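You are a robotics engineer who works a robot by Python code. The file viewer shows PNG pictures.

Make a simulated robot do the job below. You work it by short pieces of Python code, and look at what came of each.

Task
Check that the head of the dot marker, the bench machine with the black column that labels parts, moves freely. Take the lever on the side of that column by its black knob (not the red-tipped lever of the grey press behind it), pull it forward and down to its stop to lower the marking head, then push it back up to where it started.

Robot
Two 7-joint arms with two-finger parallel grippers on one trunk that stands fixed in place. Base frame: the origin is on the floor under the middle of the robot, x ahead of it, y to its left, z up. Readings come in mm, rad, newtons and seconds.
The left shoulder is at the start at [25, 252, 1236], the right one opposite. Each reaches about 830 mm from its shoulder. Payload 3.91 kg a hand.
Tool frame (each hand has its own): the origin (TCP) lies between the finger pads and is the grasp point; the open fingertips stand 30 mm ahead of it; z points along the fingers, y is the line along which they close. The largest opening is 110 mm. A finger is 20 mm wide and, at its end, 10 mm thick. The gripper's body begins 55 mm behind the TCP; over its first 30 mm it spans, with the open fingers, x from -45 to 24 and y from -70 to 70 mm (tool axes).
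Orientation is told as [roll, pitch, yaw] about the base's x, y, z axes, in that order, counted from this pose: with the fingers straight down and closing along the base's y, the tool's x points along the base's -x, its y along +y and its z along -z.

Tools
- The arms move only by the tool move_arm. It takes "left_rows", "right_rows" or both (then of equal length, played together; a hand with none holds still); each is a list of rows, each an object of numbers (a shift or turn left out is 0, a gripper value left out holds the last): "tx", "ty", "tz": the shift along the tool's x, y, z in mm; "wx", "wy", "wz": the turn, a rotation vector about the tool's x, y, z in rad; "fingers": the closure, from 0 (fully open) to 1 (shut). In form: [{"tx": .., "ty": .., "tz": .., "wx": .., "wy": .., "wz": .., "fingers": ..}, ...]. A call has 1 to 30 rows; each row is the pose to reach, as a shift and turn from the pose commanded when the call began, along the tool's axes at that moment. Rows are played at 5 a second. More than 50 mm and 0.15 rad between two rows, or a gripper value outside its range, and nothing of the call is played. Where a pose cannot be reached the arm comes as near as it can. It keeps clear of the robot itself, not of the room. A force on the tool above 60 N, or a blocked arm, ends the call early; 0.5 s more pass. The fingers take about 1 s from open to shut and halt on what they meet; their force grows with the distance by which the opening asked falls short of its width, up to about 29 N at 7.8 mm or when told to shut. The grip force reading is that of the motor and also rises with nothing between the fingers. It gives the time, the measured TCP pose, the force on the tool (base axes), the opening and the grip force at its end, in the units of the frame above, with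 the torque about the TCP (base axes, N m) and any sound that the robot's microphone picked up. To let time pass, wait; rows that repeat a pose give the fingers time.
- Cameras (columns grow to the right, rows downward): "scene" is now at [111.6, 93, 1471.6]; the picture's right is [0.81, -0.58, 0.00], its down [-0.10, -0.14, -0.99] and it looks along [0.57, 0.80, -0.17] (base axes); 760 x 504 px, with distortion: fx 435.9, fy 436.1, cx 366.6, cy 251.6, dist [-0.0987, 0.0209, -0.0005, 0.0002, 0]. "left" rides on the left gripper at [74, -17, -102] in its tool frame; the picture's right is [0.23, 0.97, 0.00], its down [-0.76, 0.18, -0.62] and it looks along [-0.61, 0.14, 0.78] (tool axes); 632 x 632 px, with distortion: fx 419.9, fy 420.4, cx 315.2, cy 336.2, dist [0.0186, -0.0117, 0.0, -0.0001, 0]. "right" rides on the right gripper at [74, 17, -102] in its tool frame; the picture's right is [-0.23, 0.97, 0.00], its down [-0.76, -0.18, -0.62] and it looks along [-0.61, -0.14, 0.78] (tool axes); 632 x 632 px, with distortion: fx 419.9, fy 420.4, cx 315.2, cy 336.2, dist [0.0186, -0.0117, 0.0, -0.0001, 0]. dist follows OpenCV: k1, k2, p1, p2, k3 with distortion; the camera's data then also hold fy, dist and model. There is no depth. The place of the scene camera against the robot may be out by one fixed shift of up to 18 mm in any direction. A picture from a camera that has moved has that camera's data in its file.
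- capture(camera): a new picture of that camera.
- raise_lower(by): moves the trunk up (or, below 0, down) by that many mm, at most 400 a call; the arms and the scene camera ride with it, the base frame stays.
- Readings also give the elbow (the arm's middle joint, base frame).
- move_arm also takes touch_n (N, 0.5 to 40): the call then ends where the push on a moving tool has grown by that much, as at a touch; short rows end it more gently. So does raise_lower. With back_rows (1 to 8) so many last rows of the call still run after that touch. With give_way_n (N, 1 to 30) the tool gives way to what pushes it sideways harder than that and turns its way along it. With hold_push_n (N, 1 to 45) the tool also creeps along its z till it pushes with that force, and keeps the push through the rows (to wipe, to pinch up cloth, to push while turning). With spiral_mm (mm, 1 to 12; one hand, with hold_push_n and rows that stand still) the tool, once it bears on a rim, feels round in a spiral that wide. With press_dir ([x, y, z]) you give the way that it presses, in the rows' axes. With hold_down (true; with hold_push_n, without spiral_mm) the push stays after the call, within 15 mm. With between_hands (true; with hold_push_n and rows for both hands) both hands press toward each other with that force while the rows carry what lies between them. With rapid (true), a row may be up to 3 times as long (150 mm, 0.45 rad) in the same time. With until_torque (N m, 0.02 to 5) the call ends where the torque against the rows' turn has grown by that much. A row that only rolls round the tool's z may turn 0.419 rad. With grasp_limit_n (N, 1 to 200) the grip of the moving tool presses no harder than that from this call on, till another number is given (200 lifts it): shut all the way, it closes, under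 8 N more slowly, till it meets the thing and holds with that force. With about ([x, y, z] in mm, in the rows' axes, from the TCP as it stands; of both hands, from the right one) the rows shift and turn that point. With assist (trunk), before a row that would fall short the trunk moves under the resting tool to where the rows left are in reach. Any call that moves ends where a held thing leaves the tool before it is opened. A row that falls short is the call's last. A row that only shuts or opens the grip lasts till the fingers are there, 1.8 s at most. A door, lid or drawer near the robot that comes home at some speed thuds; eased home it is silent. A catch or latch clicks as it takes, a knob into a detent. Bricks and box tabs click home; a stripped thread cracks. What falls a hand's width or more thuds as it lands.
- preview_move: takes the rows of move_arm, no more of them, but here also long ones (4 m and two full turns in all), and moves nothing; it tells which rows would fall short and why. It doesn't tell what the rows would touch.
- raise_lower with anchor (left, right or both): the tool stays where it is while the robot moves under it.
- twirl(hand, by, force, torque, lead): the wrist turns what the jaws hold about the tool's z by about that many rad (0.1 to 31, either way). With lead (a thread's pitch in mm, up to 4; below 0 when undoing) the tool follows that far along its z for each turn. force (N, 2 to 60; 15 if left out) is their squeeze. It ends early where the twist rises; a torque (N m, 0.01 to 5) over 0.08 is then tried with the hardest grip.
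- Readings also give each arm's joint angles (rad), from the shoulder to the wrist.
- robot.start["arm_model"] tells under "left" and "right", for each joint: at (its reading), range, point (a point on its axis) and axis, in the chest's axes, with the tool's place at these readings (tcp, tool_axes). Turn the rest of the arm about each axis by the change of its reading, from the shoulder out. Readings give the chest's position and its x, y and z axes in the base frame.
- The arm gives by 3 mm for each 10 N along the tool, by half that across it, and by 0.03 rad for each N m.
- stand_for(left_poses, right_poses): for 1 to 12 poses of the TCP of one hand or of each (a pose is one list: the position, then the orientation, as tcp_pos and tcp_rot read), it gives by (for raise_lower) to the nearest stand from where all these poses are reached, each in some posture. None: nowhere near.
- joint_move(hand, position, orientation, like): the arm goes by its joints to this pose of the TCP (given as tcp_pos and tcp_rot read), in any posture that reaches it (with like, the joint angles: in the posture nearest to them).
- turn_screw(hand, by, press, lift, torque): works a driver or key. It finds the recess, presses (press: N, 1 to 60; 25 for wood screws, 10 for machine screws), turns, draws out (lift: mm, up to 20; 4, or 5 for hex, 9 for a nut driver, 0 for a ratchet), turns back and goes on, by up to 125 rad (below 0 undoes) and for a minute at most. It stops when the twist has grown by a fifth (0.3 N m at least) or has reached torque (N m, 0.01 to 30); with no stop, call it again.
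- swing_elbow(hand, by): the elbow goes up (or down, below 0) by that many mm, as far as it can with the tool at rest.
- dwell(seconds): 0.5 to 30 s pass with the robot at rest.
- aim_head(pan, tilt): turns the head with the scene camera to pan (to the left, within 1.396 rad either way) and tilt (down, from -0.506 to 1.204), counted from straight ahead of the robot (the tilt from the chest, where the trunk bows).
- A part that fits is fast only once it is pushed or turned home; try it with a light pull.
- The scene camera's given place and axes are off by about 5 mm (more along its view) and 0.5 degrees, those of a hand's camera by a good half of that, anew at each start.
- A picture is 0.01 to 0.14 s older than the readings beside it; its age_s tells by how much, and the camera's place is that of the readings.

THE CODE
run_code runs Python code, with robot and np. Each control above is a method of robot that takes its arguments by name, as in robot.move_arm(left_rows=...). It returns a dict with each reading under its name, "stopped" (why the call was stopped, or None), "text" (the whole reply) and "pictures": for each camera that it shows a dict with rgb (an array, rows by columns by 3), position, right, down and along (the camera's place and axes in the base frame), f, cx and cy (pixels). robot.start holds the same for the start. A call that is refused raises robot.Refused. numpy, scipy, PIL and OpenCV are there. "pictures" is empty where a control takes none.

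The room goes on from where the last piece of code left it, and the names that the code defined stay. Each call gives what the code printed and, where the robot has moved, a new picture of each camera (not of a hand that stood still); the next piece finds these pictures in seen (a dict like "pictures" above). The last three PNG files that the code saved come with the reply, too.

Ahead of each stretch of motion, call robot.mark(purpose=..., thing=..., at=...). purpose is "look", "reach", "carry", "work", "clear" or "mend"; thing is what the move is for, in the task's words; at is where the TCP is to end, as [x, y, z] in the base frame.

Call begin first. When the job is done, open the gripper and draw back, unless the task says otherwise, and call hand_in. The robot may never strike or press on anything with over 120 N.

Request:
begin()

```text
The code runs in /workdir/runs/start0.
time_s: 0.0
left_tcp_pos: [291.1, 318.6, 1477.8]
left_tcp_rot: [0.0, 0.0, 0.0]
left_ft_force: [-0.6, 0.2, 0.0]
left_wrist_torque: [-0.01, 0.02, 0.0]
left_width: 110.1
left_grasp_force: 0.1
left_joint angles: [0.225, 2.508, 0.658, 1.482, -0.55, 2.011, -2.635]
left_elbow: [48.1, 436.0, 1515.8]
right_tcp_pos: [299.2, 18.4, 1477.7]
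right_tcp_rot: [0.002, 0.001, -0.001]
right_ft_force: [-0.7, 0.5, -0.3]
right_wrist_torque: [-0.02, -0.01, 0.01]
right_width: 110.1
right_grasp_force: 0.0
right_joint angles: [2.8, 0.031, -1.55, 1.082, -0.644, 2.011, -1.857]
right_elbow: [207.0, -230.2, 1516.2]
trunk travel left (down, up): [-489.0, 26.0]
chest position: [5.1, -0.8, 1240.7]
chest axes: [[0.973, 0.0004, -0.231], [-0.0004, 1.0, 0.0], [0.231, 0.0001, 0.973]]
head pan, tilt: [0.951, 0.173]
at 0 s; pictures: scene, right, left
```

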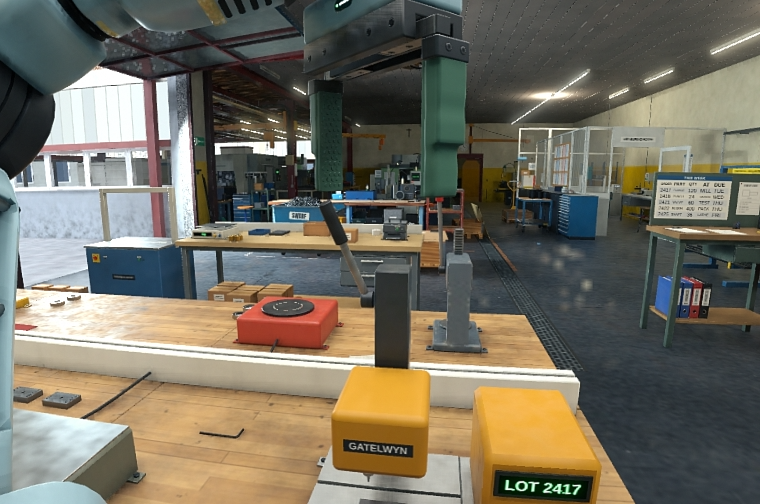

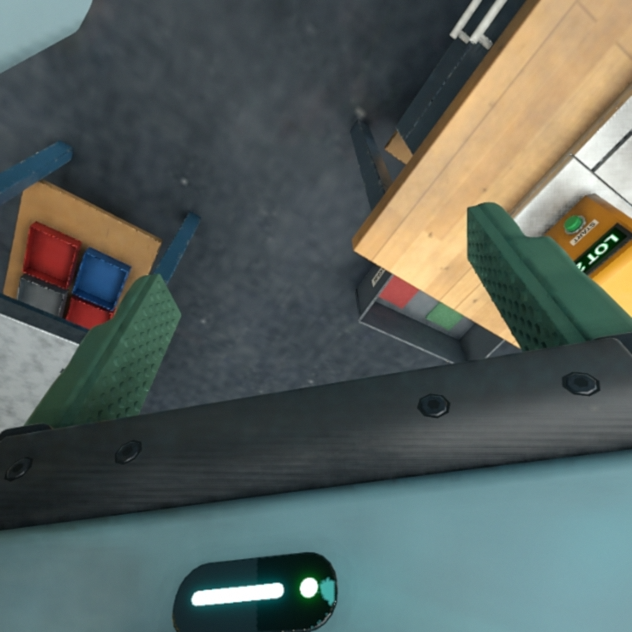

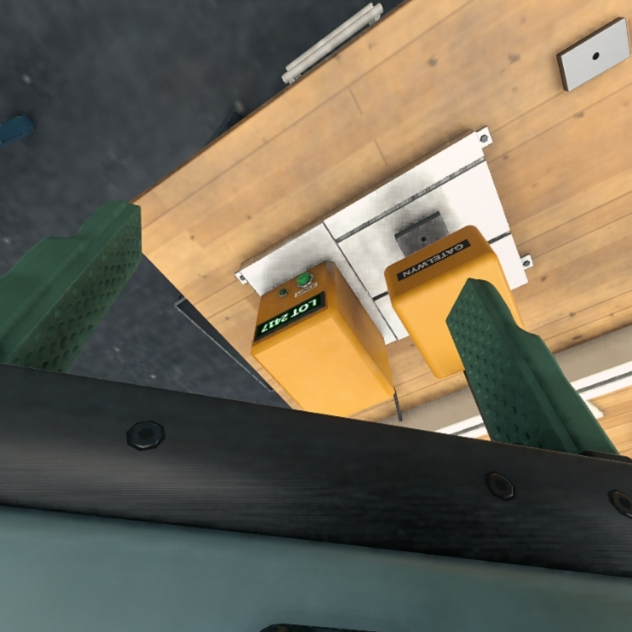

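```python
from PIL import Image
import json
S=robot.start
for k,v in S.items():
    if k not in('pictures','text'): print(k, v)
for c,p in S['pictures'].items():
    print(c,{k:(v if k!='rgb' else v.shape) for k,v in p.items()})
im=Image.fromarray(S['pictures']['scene']['rgb'])
im.crop((290,180,490,380)).resize((1000,1000),Image.BICUBIC).save('a.png')
im.resize((1520,1008),Image.BICUBIC).save('b.png')
```

```text
stopped None
time_s 0.0
left_tcp_pos [291.1, 318.6, 1477.8]
left_tcp_rot [0.0, 0.0, 0.0]
left_ft_force [-0.6, 0.2, 0.0]
left_wrist_torque [-0.01, 0.02, 0.0]
left_width 110.1
left_grasp_force 0.1
left_joint angles [0.225, 2.508, 0.658, 1.482, -0.55, 2.011, -2.635]
left_elbow [48.1, 436.0, 1515.8]
right_tcp_pos [299.2, 18.4, 1477.7]
right_tcp_rot [0.002, 0.001, -0.001]
right_ft_force [-0.7, 0.5, -0.3]
right_wrist_torque [-0.02, -0.01, 0.01]
right_width 110.1
right_grasp_force 0.0
right_joint angles [2.8, 0.031, -1.55, 1.082, -0.644, 2.011, -1.857]
right_elbow [207.0, -230.2, 1516.2]
trunk travel left (down, up) [-489.0, 26.0]
chest position [5.1, -0.8, 1240.7]
chest axes [[0.973, 0.0004, -0.231], [-0.0004, 1.0, 0.0], [0.231, 0.0001, 0.973]]
head pan, tilt [0.951, 0.173]
arm_model {'left': {'at': [0.2255, 2.50804, 0.65712, 1.48248, -0.5503, 2.00992, -2.6358], 'range': [[-1.15192, 2.96706], [-0.40143, 2.56563], [-2.56563, 2.56563], [0.03491, 2.51327], [-2.86234, 2.86234], [-2.00713, 2.00713], [-3.00197, 3.00197]], 'point': [[20.0, 182.0, 0.0], [20.0, 252.0, 0.0], [2.0, 311.1, 78.4], [-19.3, 434.2, 277.3], [39.6, 410.2, 358.0], [180.0, 318.6, 482.7], [192.8, 318.6, 429.2]], 'axis': [[0.0, -1.0, 0.0], [0.9747, 0.0, 0.2236], [0.1802, -0.592, -0.7855], [0.7002, 0.6381, -0.3203], [-0.6722, 0.4382, -0.5967], [0.4711, 0.875, 0.1119], [-0.2311, 0.0001, 0.9729]], 'slides':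 [False, False, False, False, False, False, False], 'tcp': [224.0, 318.6, 297.8], 'tool_axes': [[-0.9729, -0.0003, -0.2311], [-0.0003, 1.0, -0.0001], [0.2311, -0.0001, -0.9729]]}, 'right': {'at': [2.79933, 0.03142, -1.55073, 1.08245, -0.64472, 2.00992, -1.85686], 'range': [[-1.15192, 2.96706], [-0.40143, 2.56563], [-2.56563, 2.56563], [0.03491, 2.51327], [-2.86234, 2.86234], [-2.00713, 2.00713], [-3.00197, 3.00197]], 'point': [[20.0, -182.0, 0.0], [20.0, -252.0, 0.0], [53.5, -255.1, 94.0], [131.4, -232.5, 314.4], [155.1, -162.1, 385.4], [186.5, 19.2, 484.4], [199.2, 19.3, 430.9]], 'axis': [[0.0, -1.0, 0.0], [0.942, 0.0, -0.3357], [0.3355, -0.0314, 0.9415], [-0.942, -0.0201, 0.335], [0.15, 0.8678, 0.4738], [-0.9333, 0.2824, -0.2217], [0.2314, 0.0012, -0.9728]], 'slides': [False, False, False, False, False, False, False], 'tcp': [230.4, 19.4, 299.6], 'tool_axes': [[-0.9729, 0.0003, -0.2314], [0.0, 1.0, 0.0012], [0.2314, 0.0012, -0.9728]]}}
scene {'position': array([ 111.6,   93. , 1471.6]), 'right': array([ 0.8142, -0.5806,  0.    ]), 'down': array([-0.0997, -0.1398, -0.9851]), 'along': array([ 0.572 ,  0.8021, -0.1717]), 'f': 435.9, 'cx': 366.6, 'cy': 251.6, 'fy': 436.1, 'dist': array([-0.0987,  0.0209, -0.0005,  0.0002,  0.    ]), 'model': 'radial', 'age_s': 0.038, 'rgb': (504, 760, 3)}
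right {'position': array([ 224.4,   35.3, 1581.1]), 'right': array([0.2265, 0.974 , 0.0016]), 'down': array([ 0.7615, -0.1781,  0.6232]), 'along': array([ 0.6073, -0.14  , -0.782 ]), 'f': 419.9, 'cx': 315.2, 'cy': 336.2, 'fy': 420.4, 'dist': array([ 0.0186, -0.0117,  0.    , -0.0001,  0.    ]), 'model': 'radial', 'age_s': 0.049, 'rgb': (632, 632, 3)}
left {'position': array([ 218.6,  300.4, 1580. ]), 'right': array([-2.273e-01,  9.738e-01, -4.000e-04]), 'down': array([0.7612, 0.178 , 0.6237]), 'along': array([ 0.6074,  0.1414, -0.7817]), 'f': 419.9, 'cx': 315.2, 'cy': 336.2, 'fy': 420.4, 'dist': array([ 0.0186, -0.0117,  0.    , -0.0001,  0.    ]), 'model': 'radial', 'age_s': 0.041, 'rgb': (632, 632, 3)}
at 0 s; pictures: a.png, b.png
```

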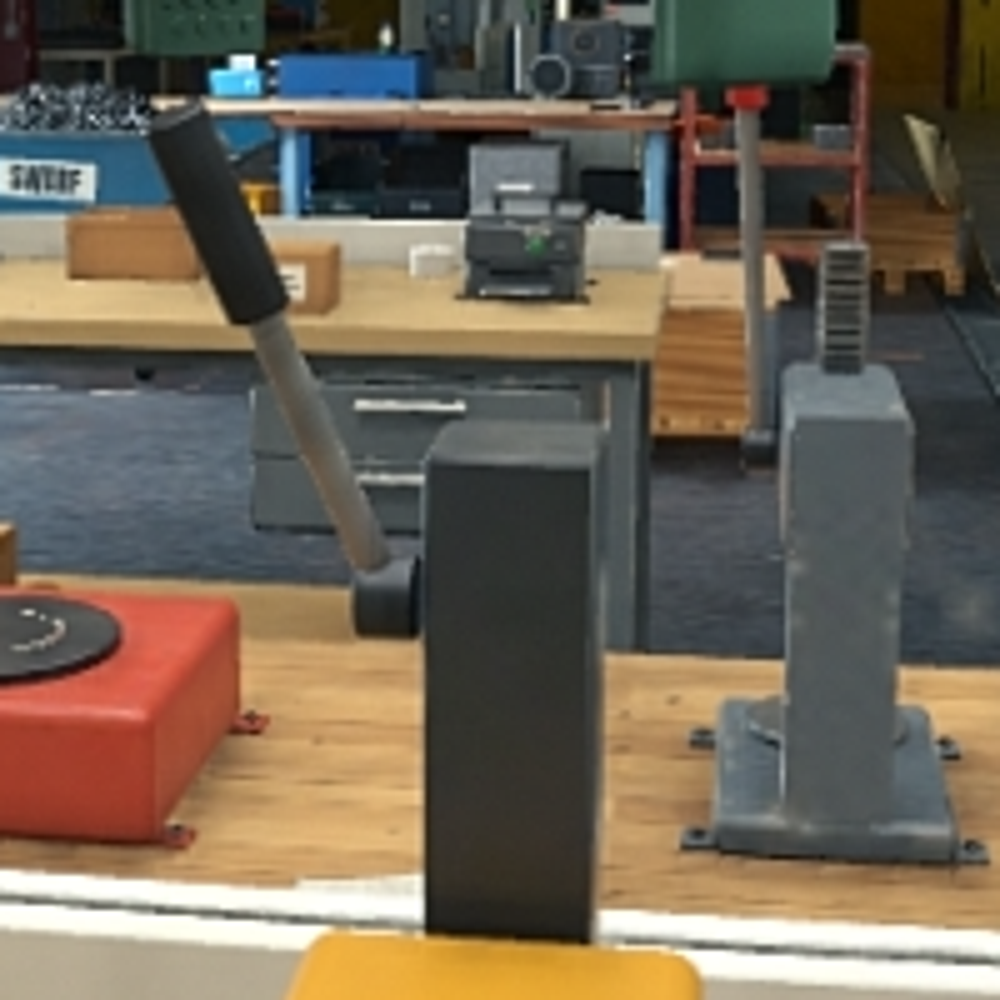

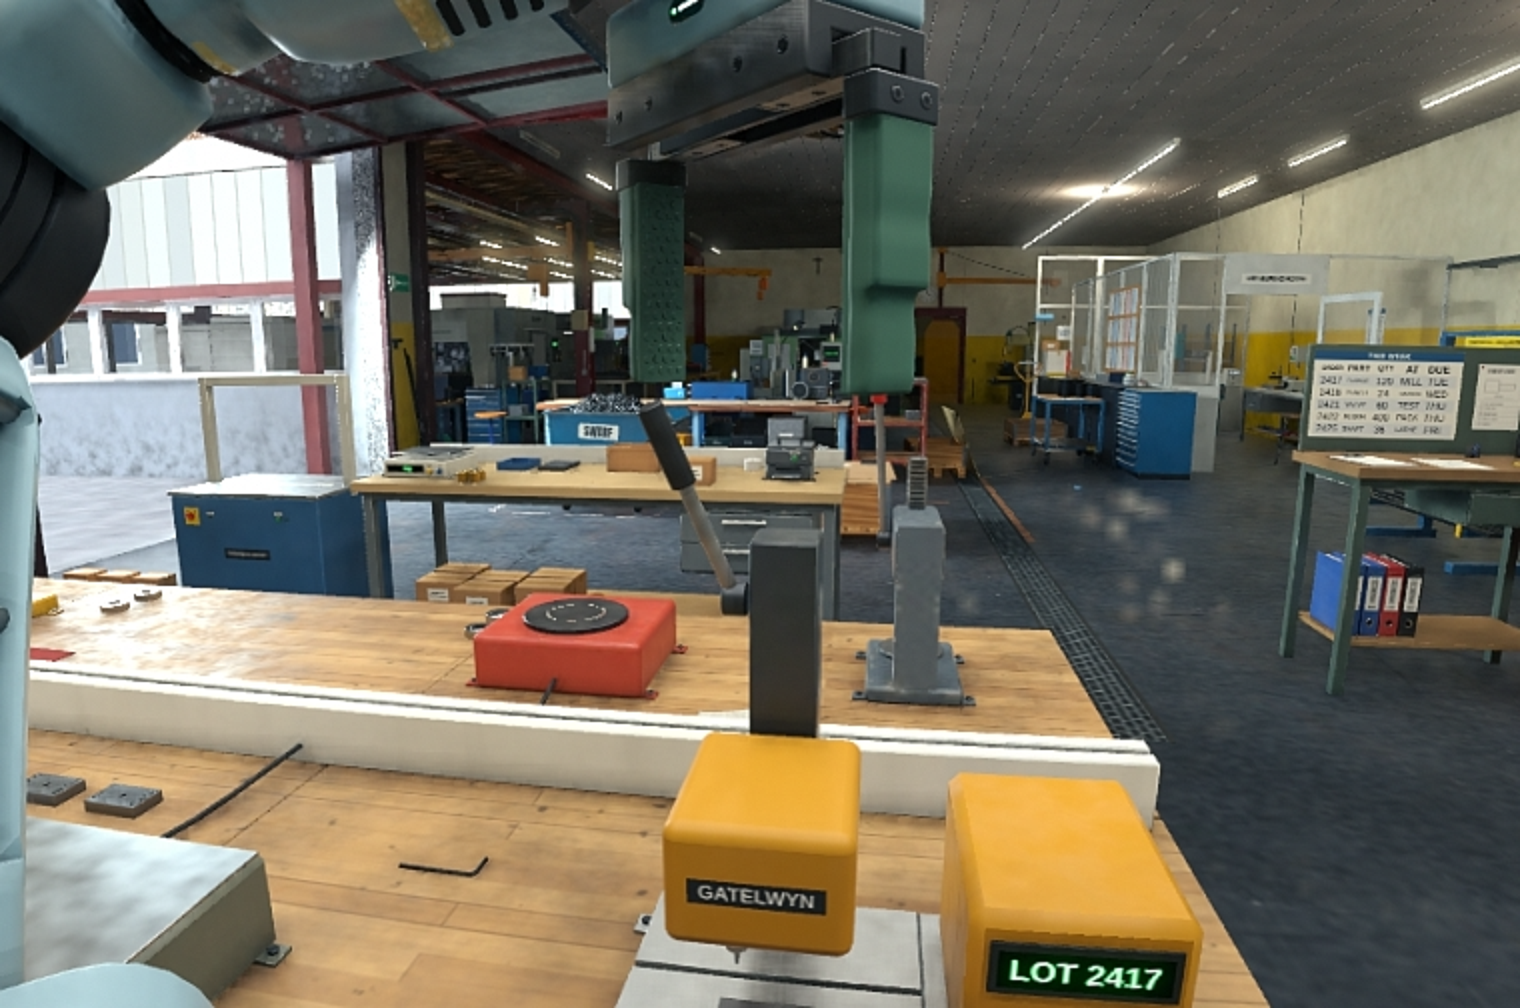

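```python
import cv2
def ray(p,u,v):
    K=np.array([[p['f'],0,p['cx']],[0,p.get('fy',p['f']),p['cy']],[0,0,1.]])
    xy=cv2.undistortPoints(np.array([[[u,v]]],float),K,np.array(p['dist'],float))[0,0]
    d=xy[0]*np.array(p['right'])+xy[1]*np.array(p['down'])+np.array(p['along'])
    return np.array(p['position'],float),d/np.linalg.norm(d)
def proj(p,X):
    X=np.atleast_2d(X)-p['position']
    c=np.c_[X@p['right'],X@p['down'],X@p['along']]
    K=np.array([[p['f'],0,p['cx']],[0,p.get('fy',p['f']),p['cy']],[0,0,1.]])
    return cv2.projectPoints(c,np.zeros(3),np.zeros(3),K,np.array(p['dist'],float))[0][:,0]
def tri(*rs):
    A=np.zeros((3,3));b=np.zeros(3)
    for o,d in rs:
        M=np.eye(3)-np.outer(d,d);A+=M;b+=M@o
    X=np.linalg.solve(A,b)
    return X,[float(np.linalg.norm(np.cross(X-o,d))) for o,d in rs]
def crop(p,box,s,name):
    Image.fromarray(p['rgb']).crop(box).resize(((box[2]-box[0])*s,(box[3]-box[1])*s),Image.BICUBIC).save(name)
P0=S['pictures']
crop(P0['scene'],(300,344,620,504),4,'a.png')
crop(P0['left'],(220,110,540,430),4,'b.png')
```

```text
at 0 s; pictures: a.png, b.png
```

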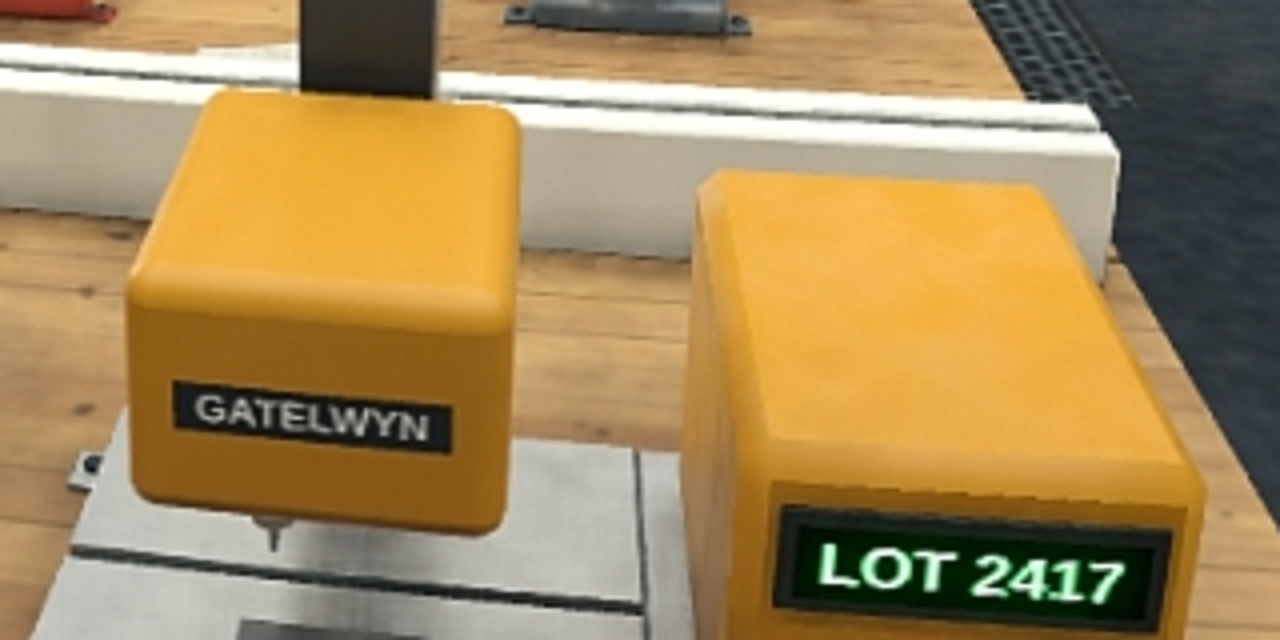

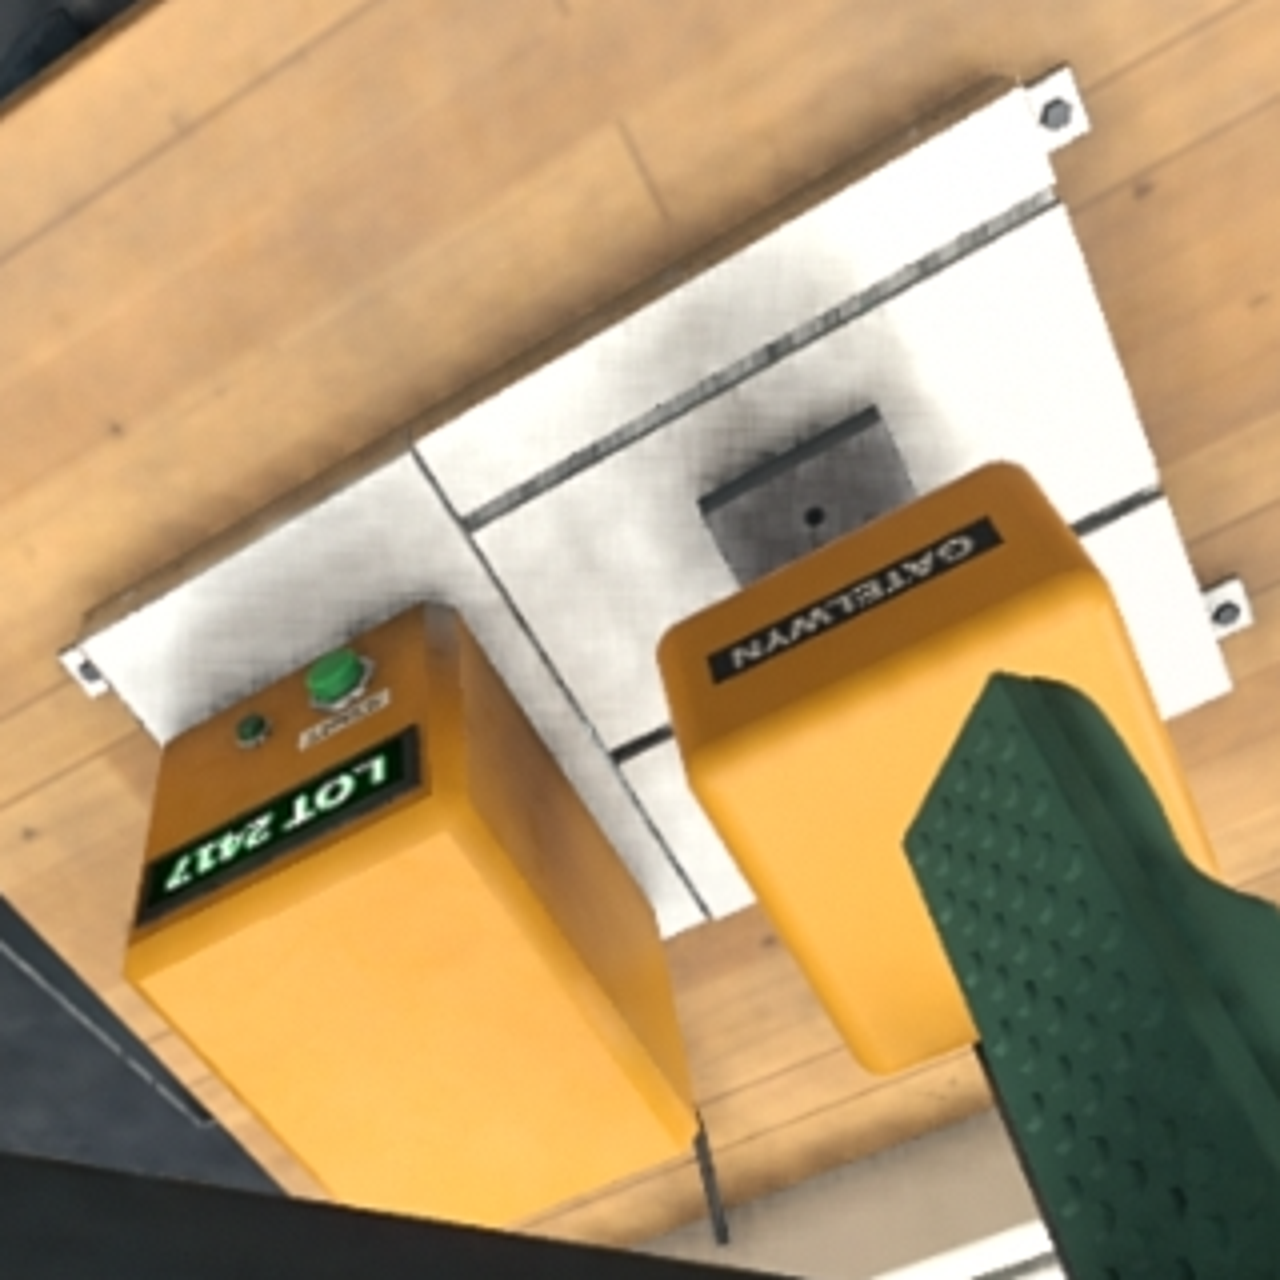

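```python
def sc(u,v): return ray(P0['scene'],300+u/4-0.5,344+v/4-0.5)
def lf(u,v): return ray(P0['left'],220+u/4-0.5,110+v/4-0.5)
pts={'plate TL':((173,380),(1002,541)),'plate BL':((174,428),(989,515)),'plate TR':((453,405),(714,686)),'plate BR':((451,455),(707,657)),
'disp TL':((781,504),(430,792)),'disp BL':((772,606),(417,724)),'disp TR':((1173,530),(135,927)),'disp BR':((1160,632),(146,865)),
'bolt':((92,465),(1226,611)),'groove L':((71,550),(1163,492)),'groove R':((642,608),(617,757)),'seam back':((636,450),(710,918))}
W={}
for k,(a,b) in pts.items():
    X,e=tri(sc(*a),lf(*b));W[k]=X;print(k,X.round(1),np.round(e,1))
```

```text
plate TL [ 389.   527.6 1132. ] [5.2 5.2]
plate BL [ 390.3  530.  1111.8] [4.9 4.9]
plate TR [ 453.7  462.7 1133. ] [4.6 4.6]
plate BR [ 454.8  464.  1113.2] [4.6 4.6]
disp TL [ 533.9  393.2 1101.1] [3.7 3.7]
disp BL [ 527.5  387.9 1068.6] [4.3 4.3]
disp TR [ 611.1  302.2 1108.5] [3.2 3.2]
disp BR [ 612.6  302.  1069.7] [3.1 3.1]
bolt [468.1 725.4 949.2] [6.1 6.1]
groove L [422.3 665.1 961.5] [5.3 5.3]
groove R [586.  492.8 968.5] [3.6 3.6]
seam back [656.4 561.1 974.1] [4.8 4.8]
at 0 s; pictures: none, as the robot has not moved
```

```python
from scipy.spatial.transform import Rotation as Rot
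R0=np.diag([-1.,1,-1])
def Rm(rpy): return Rot.from_euler('xyz',rpy).as_matrix()@R0
def rpy(R): return Rot.from_matrix(R@R0.T).as_euler('xyz')
t=np.array(S['left_tcp_pos'])
im=cv2.resize(P0['scene']['rgb'][0:220,280:500],None,fx=5,fy=5,interpolation=cv2.INTER_CUBIC)
for sx in(-10,10):
    for y in(-65,-55,55,65):
        q=proj(P0['scene'],t+np.array([sx,y,-30]))[0];print(sx,y,q)
        cv2.circle(im,(int((q[0]+.5-280)*5),int((q[1]+.5)*5)),4,(255,0,0),-1)
Image.fromarray(im).save('a.png')
print(tri(sc(515,112),lf(868,1072)))
print(tri(sc(435,98),lf(977,1043)))
r=np.array([.706,-.708,0]);d=np.array([.708,.706,0])
for k,X in W.items(): print(k,round(X@r),round(X@d),round(X[2]))
print(P0['scene']['position']@r,P0['scene']['position']@d)
```

```text
-10 -65 [451.14884519 221.53515114]
-10 -55 [437.77373236 219.9659092 ]
-10 55 [333.35542296 207.95723798]
-10 65 [326.60254605 207.19542454]
10 -65 [476.15944836 219.44760805]
10 -55 [462.68248691 218.00895072]
10 55 [355.47361702 206.84336687]
10 65 [348.41843494 206.12602197]
(array([ 562.59697367,  551.04365694, 1171.82825583]), [4.865596424763955, 4.865596424764034])
(array([ 545.01000879,  581.07786919, 1170.55054256]), [3.0457113239923914, 3.0457113239924083])
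plate TL -99 648 1132
plate BL -100 651 1112
plate TR -7 648 1133
plate BR -7 650 1113
disp TL 99 656 1101
disp BL 98 647 1069
disp TR 217 646 1108
disp BR 219 647 1070
bolt -183 844 949
groove L -173 769 961
groove R 65 763 969
seam back 66 861 974
12.945599999999997 144.67079999999999
at 0 s; pictures: a.png
```

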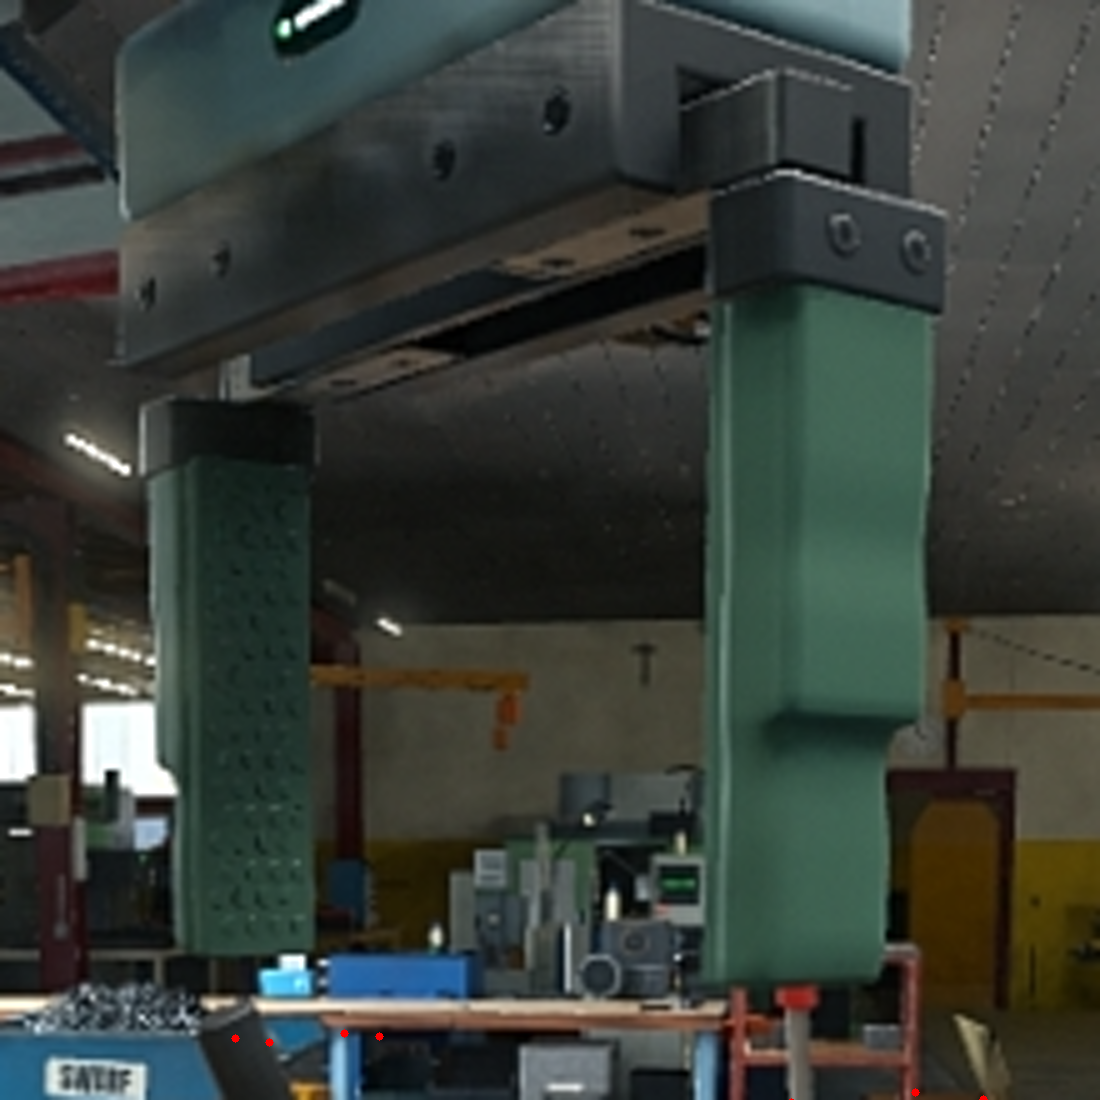

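```python
from scipy.optimize import least_squares
obs=[((-10,-55),(420.9,196.0)),((10,-65),(456,195.6)),((-10,55),(318.6,190.2)),((10,55),(342.2,190))]
def shifted(p,s):
    q=dict(p);q['position']=np.array(p['position'])+s;return q
def res(s):
    q=shifted(P0['scene'],s);o=[]
    for (a,b),uv in obs: o+=list(proj(q,t+np.array([a,b,-30]))[0]-uv)
    for k,(a,b) in pts.items():
        (o1,d1),(o2,d2)=sc(*a),lf(*b);n=np.cross(d1,d2);n/=np.linalg.norm(n)
        o.append(.3*((o1+s-o2)@n))
    return o+list(s*.05)
f=least_squares(res,np.zeros(3));sh=f.x;print(sh,np.round(f.fun,1))
SC=shifted(P0['scene'],sh)
def sc2(u,v): return ray(SC,300+u/4-0.5,344+v/4-0.5)
for k,(a,b) in list(pts.items())+[('headbackR',((515,112),(868,1072))),('colR',((435,98),(977,1043)))]:
    X,e=tri(sc2(*a),lf(*b));W[k]=X;print(k,X.round(1),np.round(e,1),round(X@r),round(X@d))
def A(u,v): return ray(SC,290+u/5-.5,180+v/5-.5)
def hit(rr,n,c): o,dd=rr;return o+dd*(c-o@n)/(dd@n)
for dep in(780,800,830):
  print(dep)
  for k,uv in dict(colTL=(425,465),colTR=(595,468),hubL=(355,600),hubR=(420,600),rodbase=(370,565),knobbot=(258,312),knobtop=(178,115)).items():
    X=hit(A(*uv),d,dep);print('  ',k,X.round(),round(X@r))
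```

```text
[  8.17201731  -7.03900425 -12.96958525] [-2.5  0.   1.4  0.3  0.3  0.3 -0.6 -0.   0.4  0.2  0.7  0.6  0.8  1.
  1.3  1.1  0.8  0.2  0.3  1.2  0.4 -0.4 -0.6]
plate TL [ 403.4  538.9 1105.9] [0.7 0.7] -97 666
plate BL [ 404.5  541.  1085.3] [0.3 0.3] -98 668
plate TR [ 470.9  470.5 1107.3] [1.1 1.1] -1 666
plate BR [ 471.6  471.6 1087. ] [1.1 1.1] -1 667
disp TL [ 553.3  396.9 1075.6] [1.3 1.3] 110 672
disp BL [ 545.8  390.9 1042.8] [1.7 1.7] 109 662
disp TR [ 632.   301.6 1085. ] [2.1 2.1] 233 660
disp BR [ 632.8  301.2 1045.5] [1.8 1.8] 233 661
bolt [486.7 747.2 914. ] [1.3 1.3] -185 872
groove L [437.9 682.4 928.6] [0.3 0.3] -174 792
groove R [608.  501.2 937.3] [0.6 0.6] 74 784
seam back [684.2 574.6 940. ] [2. 2.] 76 890
headbackR [ 589.8  567.3 1143.6] [2. 2.] 15 818
colR [ 571.3  599.4 1142.1] [0.3 0.3] -21 828
780
   colTL [ 502.  601. 1315.] -71
   colTR [ 538.  565. 1316.] -20
   hubL [ 487.  617. 1272.] -93
   hubR [ 501.  602. 1273.] -73
   rodbase [ 490.  613. 1283.] -88
   knobbot [ 466.  638. 1360.] -122
   knobtop [ 449.  655. 1419.] -146
800
   colTL [ 514.  618. 1310.] -74
   colTR [ 551.  580. 1311.] -22
   hubL [ 498.  633. 1266.] -97
   hubR [ 513.  619. 1267.] -76
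   rodbase [ 502.  630. 1277.] -92
   knobbot [ 477.  655. 1357.] -127
   knobtop [ 459.  673. 1418.] -152
830
   colTL [ 532.  642. 1304.] -79
   colTR [ 571.  603. 1305.] -24
   hubL [ 516.  659. 1257.] -102
   hubR [ 531.  643. 1258.] -80
   rodbase [ 519.  655. 1269.] -97
   knobbot [ 493.  681. 1352.] -134
   knobtop [ 475.  699. 1416.] -160
at 0 s; pictures: none, as the robot has not moved
```

```python
AM=S['arm_model']['left']
ax=np.array(AM['axis']);ax/=np.linalg.norm(ax,axis=1)[:,None];pt=np.array(AM['point']);q_at=np.array(AM['at']);rng=np.array(AM['range'])
Cp=np.array(S['chest position']);Ca=np.array(S['chest axes']).T
def fk(q,Cp=Cp,Ca=Ca):
    R=np.eye(3);p=np.zeros(3);J=[];P=[]
    for i in range(7):
        P.append(Ca@(R@pt[i]+p)+Cp);J.append(Ca@R@ax[i])
        Ri=Rot.from_rotvec(ax[i]*(q[i]-q_at[i])).as_matrix()
        p=p+R@(pt[i]-Ri@pt[i]);R=R@Ri
    return Ca@(R@np.array(AM['tcp'])+p)+Cp,Ca@R@np.array(AM['tool_axes']).T,np.array(P),np.array(J)
q0=np.array(S['left_joint angles'])
print(fk(q0)[:3])
def ik(p,R,q,it=60):
    q=q.copy()
    for _ in range(it):
        pp,RR,P,J=fk(q)
        e=np.r_[(p-pp)/300,Rot.from_matrix(R@RR.T).as_rotvec()]
        if np.linalg.norm(e)<1e-4:break
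        Jm=np.vstack([np.cross(J,pp-P).T/300,J.T])
        m=np.minimum(q-rng[:,0],rng[:,1]-q);w=np.clip(m/.5,.15,1)
        Jw=Jm*w
        dq=w*(Jw.T@np.linalg.solve(Jw@Jw.T+1e-4*np.eye(6),e))
        dq*=min(1,.2/np.abs(dq).max())
        q=np.clip(q+dq,rng[:,0],rng[:,1])
    return q,np.linalg.norm(e)
Z=np.array([0,0,1.]);r/=np.linalg.norm(r);d=np.cross(Z,r)
H=-95*r+852*d+1252*Z
def rot(v,a): return Rot.from_rotvec(v*a).as_matrix()
s=np.radians(22);th0=np.radians(10)
l0=rot(r,th0)@(np.cos(s)*Z-np.sin(s)*r);print('l0',l0@r,l0@d,l0[2])
G=H+150*l0
def grasp(phi,psi,l=None,flip=False):
    l=l0 if l is None else l
    tt=np.cross(r,l);tt/=np.linalg.norm(tt)  # pull direction
    n=np.cross(l,tt); n*=np.sign(n@r)
    h=np.cos(psi)*(-tt)+np.sin(psi)*n
    z=-np.cos(phi)*l+np.sin(phi)*h
    y=np.cross(l,h);y/=np.linalg.norm(y)
    if flip:y=-y
    return np.c_[np.cross(y,z),y,z]
def interp(p0,R0_,p1,R1,n):
    w=Rot.from_matrix(R1@R0_.T).as_rotvec()
    return [(p0+(p1-p0)*k/n,Rot.from_rotvec(w*k/n).as_matrix()@R0_) for k in range(1,n+1)]
def rdz(X): return np.round([X@r,X@d,X[2]]).astype(int)
for phi in(40,55,70):
  for psi in(0,25,50):
    Rg=grasp(np.radians(phi),np.radians(psi));q=q0.copy()
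    for p,R in interp(t,Rm(S['left_tcp_rot']),G,Rg,15): q,e=ik(p,R,q)
    print('phi',phi,'psi',psi,'z',np.round([Rg[:,2]@r,Rg[:,2]@d,Rg[2,2]],2),'turn',np.linalg.norm(Rot.from_matrix(Rg@R0.T).as_rotvec()).round(2))
    for a in range(0,111,10):
        Q=rot(r,np.radians(a));p=H+Q@(G-H);R=Q@Rg
        q,e=ik(p,R,q)
        if a in(0,50,80,110): print('   ',a,round(e,3),q.round(2),'elb',rdz(fk(q)[2][3]),'cam',rdz(p+R@np.array([74,-17,-102])))
```

```text
(array([ 291.5912472 ,  317.83954072, 1478.82558001]), array([[-1.00001534e+00, -9.05584421e-04, -6.28769634e-04],
       [-9.02783422e-04,  9.99999710e-01, -1.56460198e-04],
       [ 6.28874330e-04, -7.89492818e-05, -1.00001560e+00]]), array([[  24.4872    ,  181.208     , 1236.08      ],
       [  24.4592    ,  251.208     , 1236.08      ],
       [  25.0721601 ,  310.3118741 , 1316.51852765],
       [  50.32702119,  433.41441174, 1514.96344964],
       [ 126.25522031,  409.43134708, 1579.91158719],
       [ 291.63354773,  317.85029692, 1668.8973014 ],
       [ 291.68823597,  317.84717336, 1613.88494507]]))
l0 -0.374606593415912 -0.16100378670772283 0.9130978484451159
phi 40 psi 0 z [ 0.29  0.76 -0.59] turn 1.28
    0 0.0 [ 0.03  1.92  0.6   1.23 -1.59  1.12 -2.4 ] elb [-343  447 1358] cam [-147  701 1402]
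    50 0.0 [ 0.22  0.92  0.76  2.12 -2.76  0.84 -2.47] elb [-343  404 1051] cam [-147  640 1233]
    80 0.0 [ 0.19  0.53  0.71  1.99 -2.84 -0.03 -2.88] elb [-285  334  959] cam [-147  678 1130]
    110 0.026 [ 0.32  0.63  0.49  1.37 -2.86 -1.02 -3.  ] elb [-272  376  978] cam [-147  763 1059]
phi 40 psi 25 z [ 0.54  0.68 -0.5 ] turn 1.12
    0 0.0 [-0.09  1.8   0.85  1.15 -1.4   1.09 -3.  ] elb [-352  455 1321] cam [-196  709 1383]
    50 0.0 [-0.22  1.07  1.04  2.01 -2.25  0.47 -3.  ] elb [-409  377 1106] cam [-196  660 1227]
    80 0.0 [-0.13  0.83  0.76  1.89 -2.79 -0.26 -3.  ] elb [-383  339 1033] cam [-196  698 1134]
    110 0.314 [ 0.24  0.79  0.47  1.3  -2.86 -1.1  -3.  ] elb [-316  387 1011] cam [-196  778 1073]
phi 40 psi 50 z [ 0.74  0.5  -0.45] turn 1.11
    0 0.599 [-1.15  1.86  2.38  0.9  -1.54  1.43 -3.  ] elb [-304  493 1279] cam [-239  738 1370]
    50 1.01 [-0.01  1.07  1.02  1.85 -1.57  0.72 -3.  ] elb [-389  396 1098] cam [-239  688 1241]
    80 1.79 [ 0.05  0.77  0.63  1.96 -1.54  0.26 -3.  ] elb [-345  354 1008] cam [-239  716 1160]
    110 2.908 [ 1.12  0.26  1.5   1.3  -1.56  1.85 -3.  ] elb [ -68  449 1040] cam [-239  780 1104]
phi 55 psi 0 z [ 0.21  0.9  -0.38] turn 1.48
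    0 0.0 [ 0.15  1.78  0.55  1.47 -2.    1.01 -2.14] elb [-366  445 1319] cam [-135  703 1371]
    50 0.0 [ 0.46  0.61  0.71  2.09 -2.86  0.59 -2.77] elb [-250  397  986] cam [-135  665 1215]
    80 0.0 [ 0.29  0.5   0.66  1.82 -2.86 -0.4  -2.93] elb [-258  346  954] cam [-135  709 1126]
    110 0.006 [ 0.52  0.68  0.36  1.08 -2.86 -1.41 -3.  ] elb [-244  418 1002] cam [-135  791 1071]
phi 55 psi 25 z [ 0.54  0.8  -0.27] turn 1.37
    0 0.0 [ 0.16  1.63  0.65  1.39 -1.64  0.85 -2.84] elb [-376  447 1273] cam [-185  711 1352]
    50 0.0 [-0.18  1.01  0.91  1.94 -2.38  0.1  -2.95] elb [-401  371 1086] cam [-185  685 1208]
    80 0.0 [ 0.    0.84  0.65  1.7  -2.83 -0.63 -3.  ] elb [-362  360 1027] cam [-185  729 1131]
    110 0.26 [ 0.47  0.88  0.26  0.99 -2.86 -1.5  -3.  ] elb [-292  433 1042] cam [-185  806 1085]
phi 55 psi 50 z [ 0.8   0.57 -0.2 ] turn 1.37
    0 0.649 [-1.15  1.67  2.11  1.1  -1.14  1.02 -3.  ] elb [-355  465 1262] cam [-230  741 1339]
    50 1.295 [ 0.57  0.77  0.76  1.79 -1.64  0.95 -3.  ] elb [-267  436 1031] cam [-230  714 1223]
    80 2.219 [ 1.01  0.26  1.26  1.65 -1.66  1.68 -3.  ] elb [ -81  435 1018] cam [-230  747 1158]
    110 3.104 [ 1.19  0.63  1.36  0.68 -1.5   2.01 -3.  ] elb [-168  498 1097] cam [-230  808 1118]
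phi 70 psi 0 z [ 0.13  0.98 -0.15] turn 1.7
    0 0.0 [ 0.18  1.67  0.5   1.63 -2.44  0.96 -1.88] elb [-374  448 1282] cam [-122  713 1343]
    50 0.0 [ 0.54  0.45  0.71  2.   -2.82  0.23 -2.99] elb [-197  387  965] cam [-122  693 1204]
    80 0.0 [ 0.39  0.53  0.57  1.61 -2.82 -0.77 -2.99] elb [-241  371  964] cam [-122  739 1131]
    110 0.0 [ 0.81  0.73  0.16  0.7  -2.82 -1.82 -2.97] elb [-209  466 1047] cam [-122  814 1090]
phi 70 psi 25 z [ 0.5   0.87 -0.02] turn 1.62
    0 0.0 [ 0.3   1.45  0.58  1.54 -1.98  0.67 -2.68] elb [-377  448 1214] cam [-171  721 1324]
    50 0.0 [-0.02  0.96  0.75  1.83 -2.55 -0.23 -2.89] elb [-377  379 1061] cam [-171  712 1197]
    80 0.0 [ 0.18  0.87  0.5   1.47 -2.84 -0.99 -3.  ] elb [-336  392 1031] cam [-171  758 1135]
    110 0.187 [ 0.88  0.93 -0.13  0.53 -2.86 -1.95 -3.  ] elb [-244  485 1093] cam [-171  829 1104]
phi 70 psi 50 z [0.8  0.6  0.06] turn 1.63
    0 0.622 [ 0.93  1.21  0.31  1.26 -1.48  0.97 -3.  ] elb [-320  481 1172] cam [-214  749 1311]
    50 1.669 [ 0.74  0.53  0.88  1.66 -1.47  1.15 -3.  ] elb [-187  435 1005] cam [-214  740 1211]
    80 2.269 [ 1.19  0.4   1.36  1.37 -1.57  1.94 -3.  ] elb [ -98  479 1071] cam [-214  776 1161]
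    110 0.0 [ 0.93  0.78  0.78  0.68 -0.94  1.98  0.07] elb [-225  482 1079] cam [-214  831 1135]
at 0 s; pictures: none, as the robot has not moved
```

```python
ims=[robot.capture(camera='scene')['pictures']['scene']['rgb'].astype(float) for _ in range(6)]
av=np.mean(ims,0)
c=(255*(av[190:320,305:420]/255)**.6).astype(np.uint8)
Image.fromarray(c).resize((115*9,130*9),Image.LANCZOS).save('a.png')
def rows_from(p0,Rr,poses,fingers=None):
    out=[]
    for i,(p,R) in enumerate(poses):
        tt=Rr.T@(p-p0);w=Rot.from_matrix(Rr.T@R).as_rotvec()
        row=dict(zip(('tx','ty','tz','wx','wy','wz'),map(float,np.r_[tt,w])))
        if fingers is not None: row['fingers']=float(fingers[i] if np.ndim(fingers) else fingers)
        out.append(row)
    return out
for phi,psi,fl in[(35,0,0),(35,15,0),(45,10,0),(35,25,0)]:
    Rg=grasp(np.radians(phi),np.radians(psi),flip=fl)
    poses=[(G-120*Rg[:,2],Rg),(G,Rg)]+[(H+rot(r,np.radians(a))@(G-H),rot(r,np.radians(a))@Rg) for a in range(10,111,10)]
    print(phi,psi,fl,robot.preview_move(left_rows=rows_from(t,R0,poses))['text'])
```

```text
35 0 0 left hand would fall short: row 13 (row 13: joint 5, 7 at its end (1 is at the shoulder); short by 5.0 mm and 0.035 rad; another posture of the arm reaches the last pose; with assist the robot looks for a place from which the rows are in reach)
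35 15 0 left hand would fall short: row 12, 13 (row 12: joint 5, 7 at its end (1 is at the shoulder); short by 23.0 mm and 0.175 rad; another posture of the arm reaches the last pose; with assist the robot looks for a place from which the rows are in reach)
45 10 0 left hand would fall short: row 12, 13 (row 12: joint 5, 7 at its end (1 is at the shoulder); short by 19.0 mm and 0.14 rad; another posture of the arm reaches the last pose; with assist the robot looks for a place from which the rows are in reach)
35 25 0 left hand would fall short: row 2, 11, 12, 13 (row 2: joint 7 at its end (1 is at the shoulder); short by 10.0 mm and 0.0 rad; another posture of the arm reaches the last pose; with assist the robot looks for a place from which the rows are in reach)
at 0 s; pictures: scene, a.png
```

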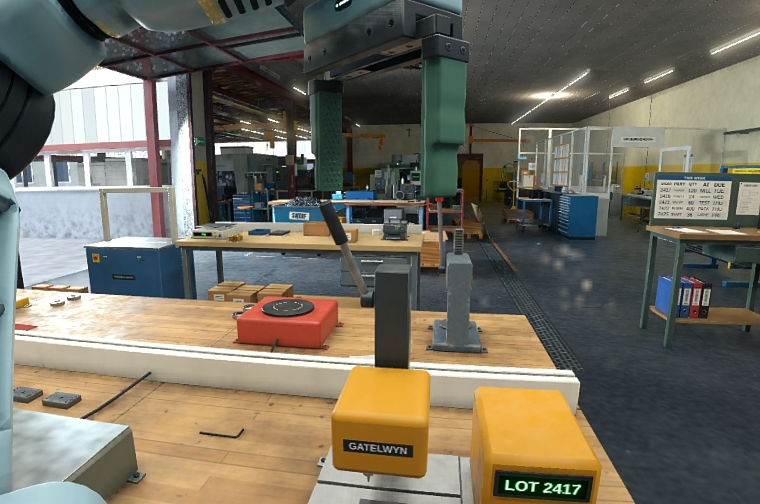

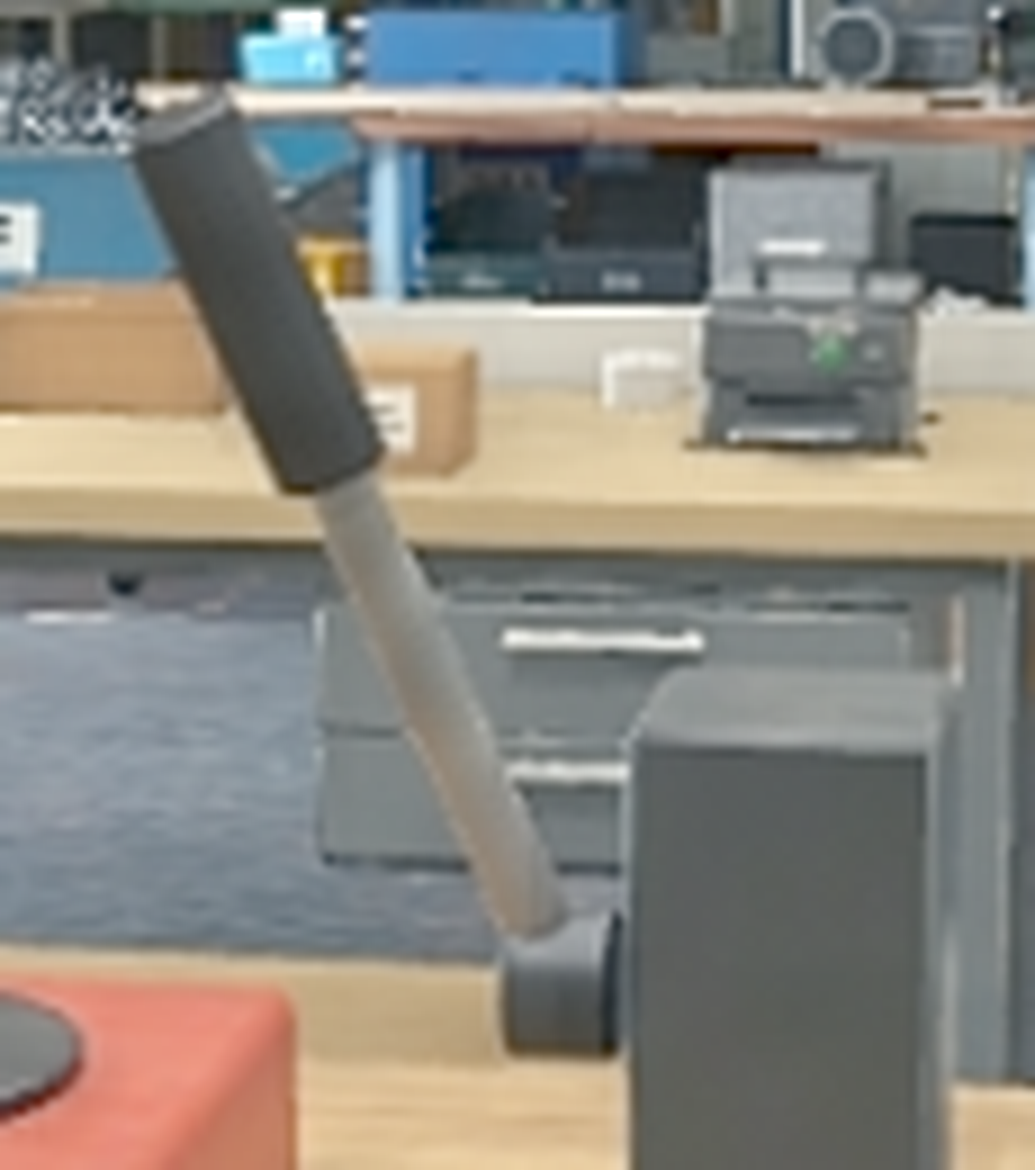

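```python
l0=rot(r,np.radians(14))@(np.cos(s)*Z-np.sin(s)*r);G=H+150*l0
Rg=grasp(np.radians(38),0)
def camat(p,R):
    c=dict(P0['left']);
    c['position']=p+R@(R0.T@(P0['left']['position']-t))
    for k in('right','down','along'): c[k]=R@R0.T@P0['left'][k]
    return c
wfull=Rot.from_matrix(Rg@R0.T).as_rotvec()
for fr in(.7,.8,.9):
    Rw=Rot.from_rotvec(wfull*fr).as_matrix()@R0
    pw=G-140*Rg[:,2]
    c=camat(pw,Rw)
    print(fr,pw.round(),rdz(pw),rdz(c['position']),proj(c,np.array([H,G,H+180*l0,-50*r+852*d+1305*Z])).round().tolist())
    print(robot.preview_move(left_rows=rows_from(t,R0,interp(t,R0,pw,Rw,10)))['text'])
print(np.linalg.norm(pw-t),np.linalg.norm(wfull))
```

```text
0.7 [ 367.  638. 1465.] [-193  710 1465] [-214  591 1503] [[303.0, 101.0], [309.0, 244.0], [311.0, 283.0], [225.0, 141.0]]
every row is in reach
0.8 [ 367.  638. 1465.] [-193  710 1465] [-206  587 1493] [[314.0, 60.0], [310.0, 220.0], [309.0, 262.0], [229.0, 97.0]]
every row is in reach
0.9 [ 367.  638. 1465.] [-193  710 1465] [-198  585 1484] [[329.0, 16.0], [313.0, 196.0], [308.0, 240.0], [236.0, 49.0]]
every row is in reach
328.13590905422853 1.2863222117217752
at 0 s; pictures: scene
```

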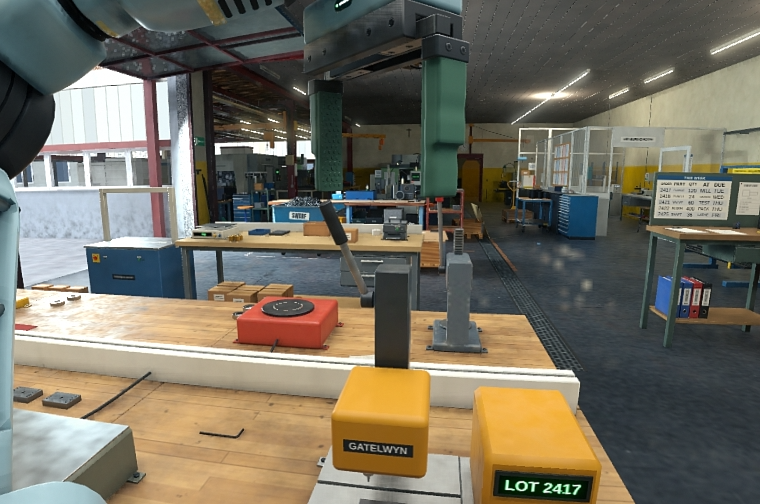

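```python
def ease(p0,Ra,p1,Rb,n):
    w=Rot.from_matrix(Rb@Ra.T).as_rotvec();out=[]
    for k in range(1,n+1):
        u=k/n;u=.5*u+.5*(3*u*u-2*u**3)
        out.append((p0+(p1-p0)*u,Rot.from_rotvec(w*u).as_matrix()@Ra))
    return out
def show(o):
    print({k:v for k,v in o.items() if (k.startswith('left') or k in('stopped','time_s','chest position'))})
Rw=Rot.from_rotvec(wfull*.75).as_matrix()@R0
robot.mark(purpose='reach',thing='black knob of the dot marker lever',at=[float(x) for x in pw])
o=robot.move_arm(left_rows=rows_from(t,R0,ease(t,R0,pw,Rw,11)))
cmd=(pw.copy(),Rw.copy())
print(o['text'])
```

```text
time_s: 2.7
left_tcp_pos: [368.1, 638.1, 1464.7]
left_tcp_rot: [-0.295, -0.692, 0.742]
left_ft_force: [-0.1, -1.0, 0.2]
left_wrist_torque: [0.01, 0.01, -0.04]
left_width: 110.1
left_grasp_force: 0.0
left_joint angles: [0.435, 2.054, 0.389, 1.257, -1.318, 1.517, -2.679]
left_elbow: [19.7, 539.3, 1402.6]
right_tcp_pos: [299.3, 18.5, 1477.7]
right_tcp_rot: [0.002, 0.001, -0.001]
right_ft_force: [1.0, 0.8, 0.7]
right_wrist_torque: [-0.01, 0.02, 0.05]
right_width: 110.1
right_grasp_force: 0.1
right_joint angles: [2.8, 0.031, -1.55, 1.082, -0.646, 2.011, -1.857]
right_elbow: [207.0, -230.2, 1516.2]
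left joints allow a turn about the tool's z of: [0.349, -5.934]
trunk travel left (down, up): [-489.0, 26.0]
chest position: [5.1, -0.7, 1240.7]
chest axes: [[0.973, 0.0, -0.231], [0.0, 1.0, -0.0001], [0.231, 0.0001, 0.973]]
head pan, tilt: [0.951, 0.173]
at 3 s; pictures: scene, left
```

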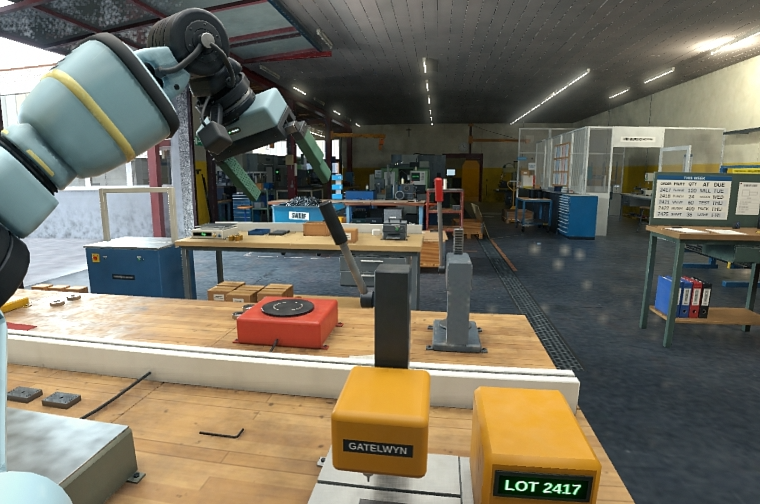

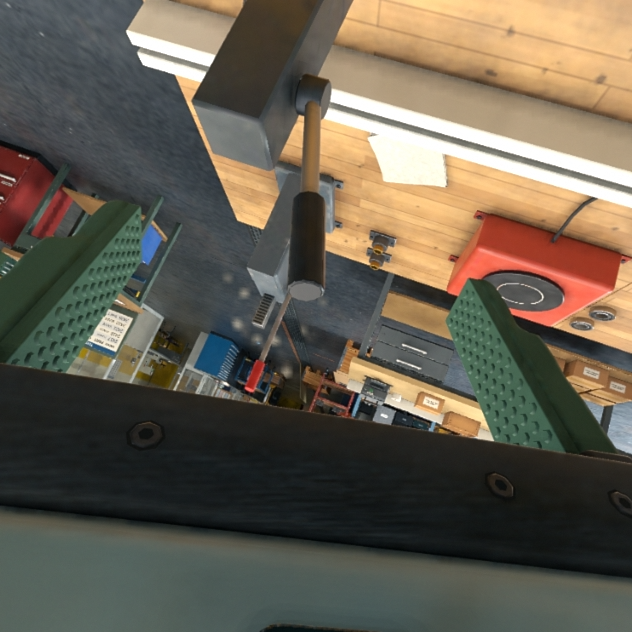

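```python
L1=seen['left'];S1=seen['scene']
ims=[robot.capture(camera='left')['pictures']['left']['rgb'].astype(float) for _ in range(4)]
c=(255*(np.mean(ims,0)/255)**.7).astype(np.uint8)
Image.fromarray(c[50:310,180:360]).resize((180*5,260*5),Image.LANCZOS).save('a.png')
print(L1['position'],S1['position'])
```

```text
[ 268.7  564.6 1497. ] [ 111.7   93.1 1471.5]
at 3 s; pictures: a.png
```

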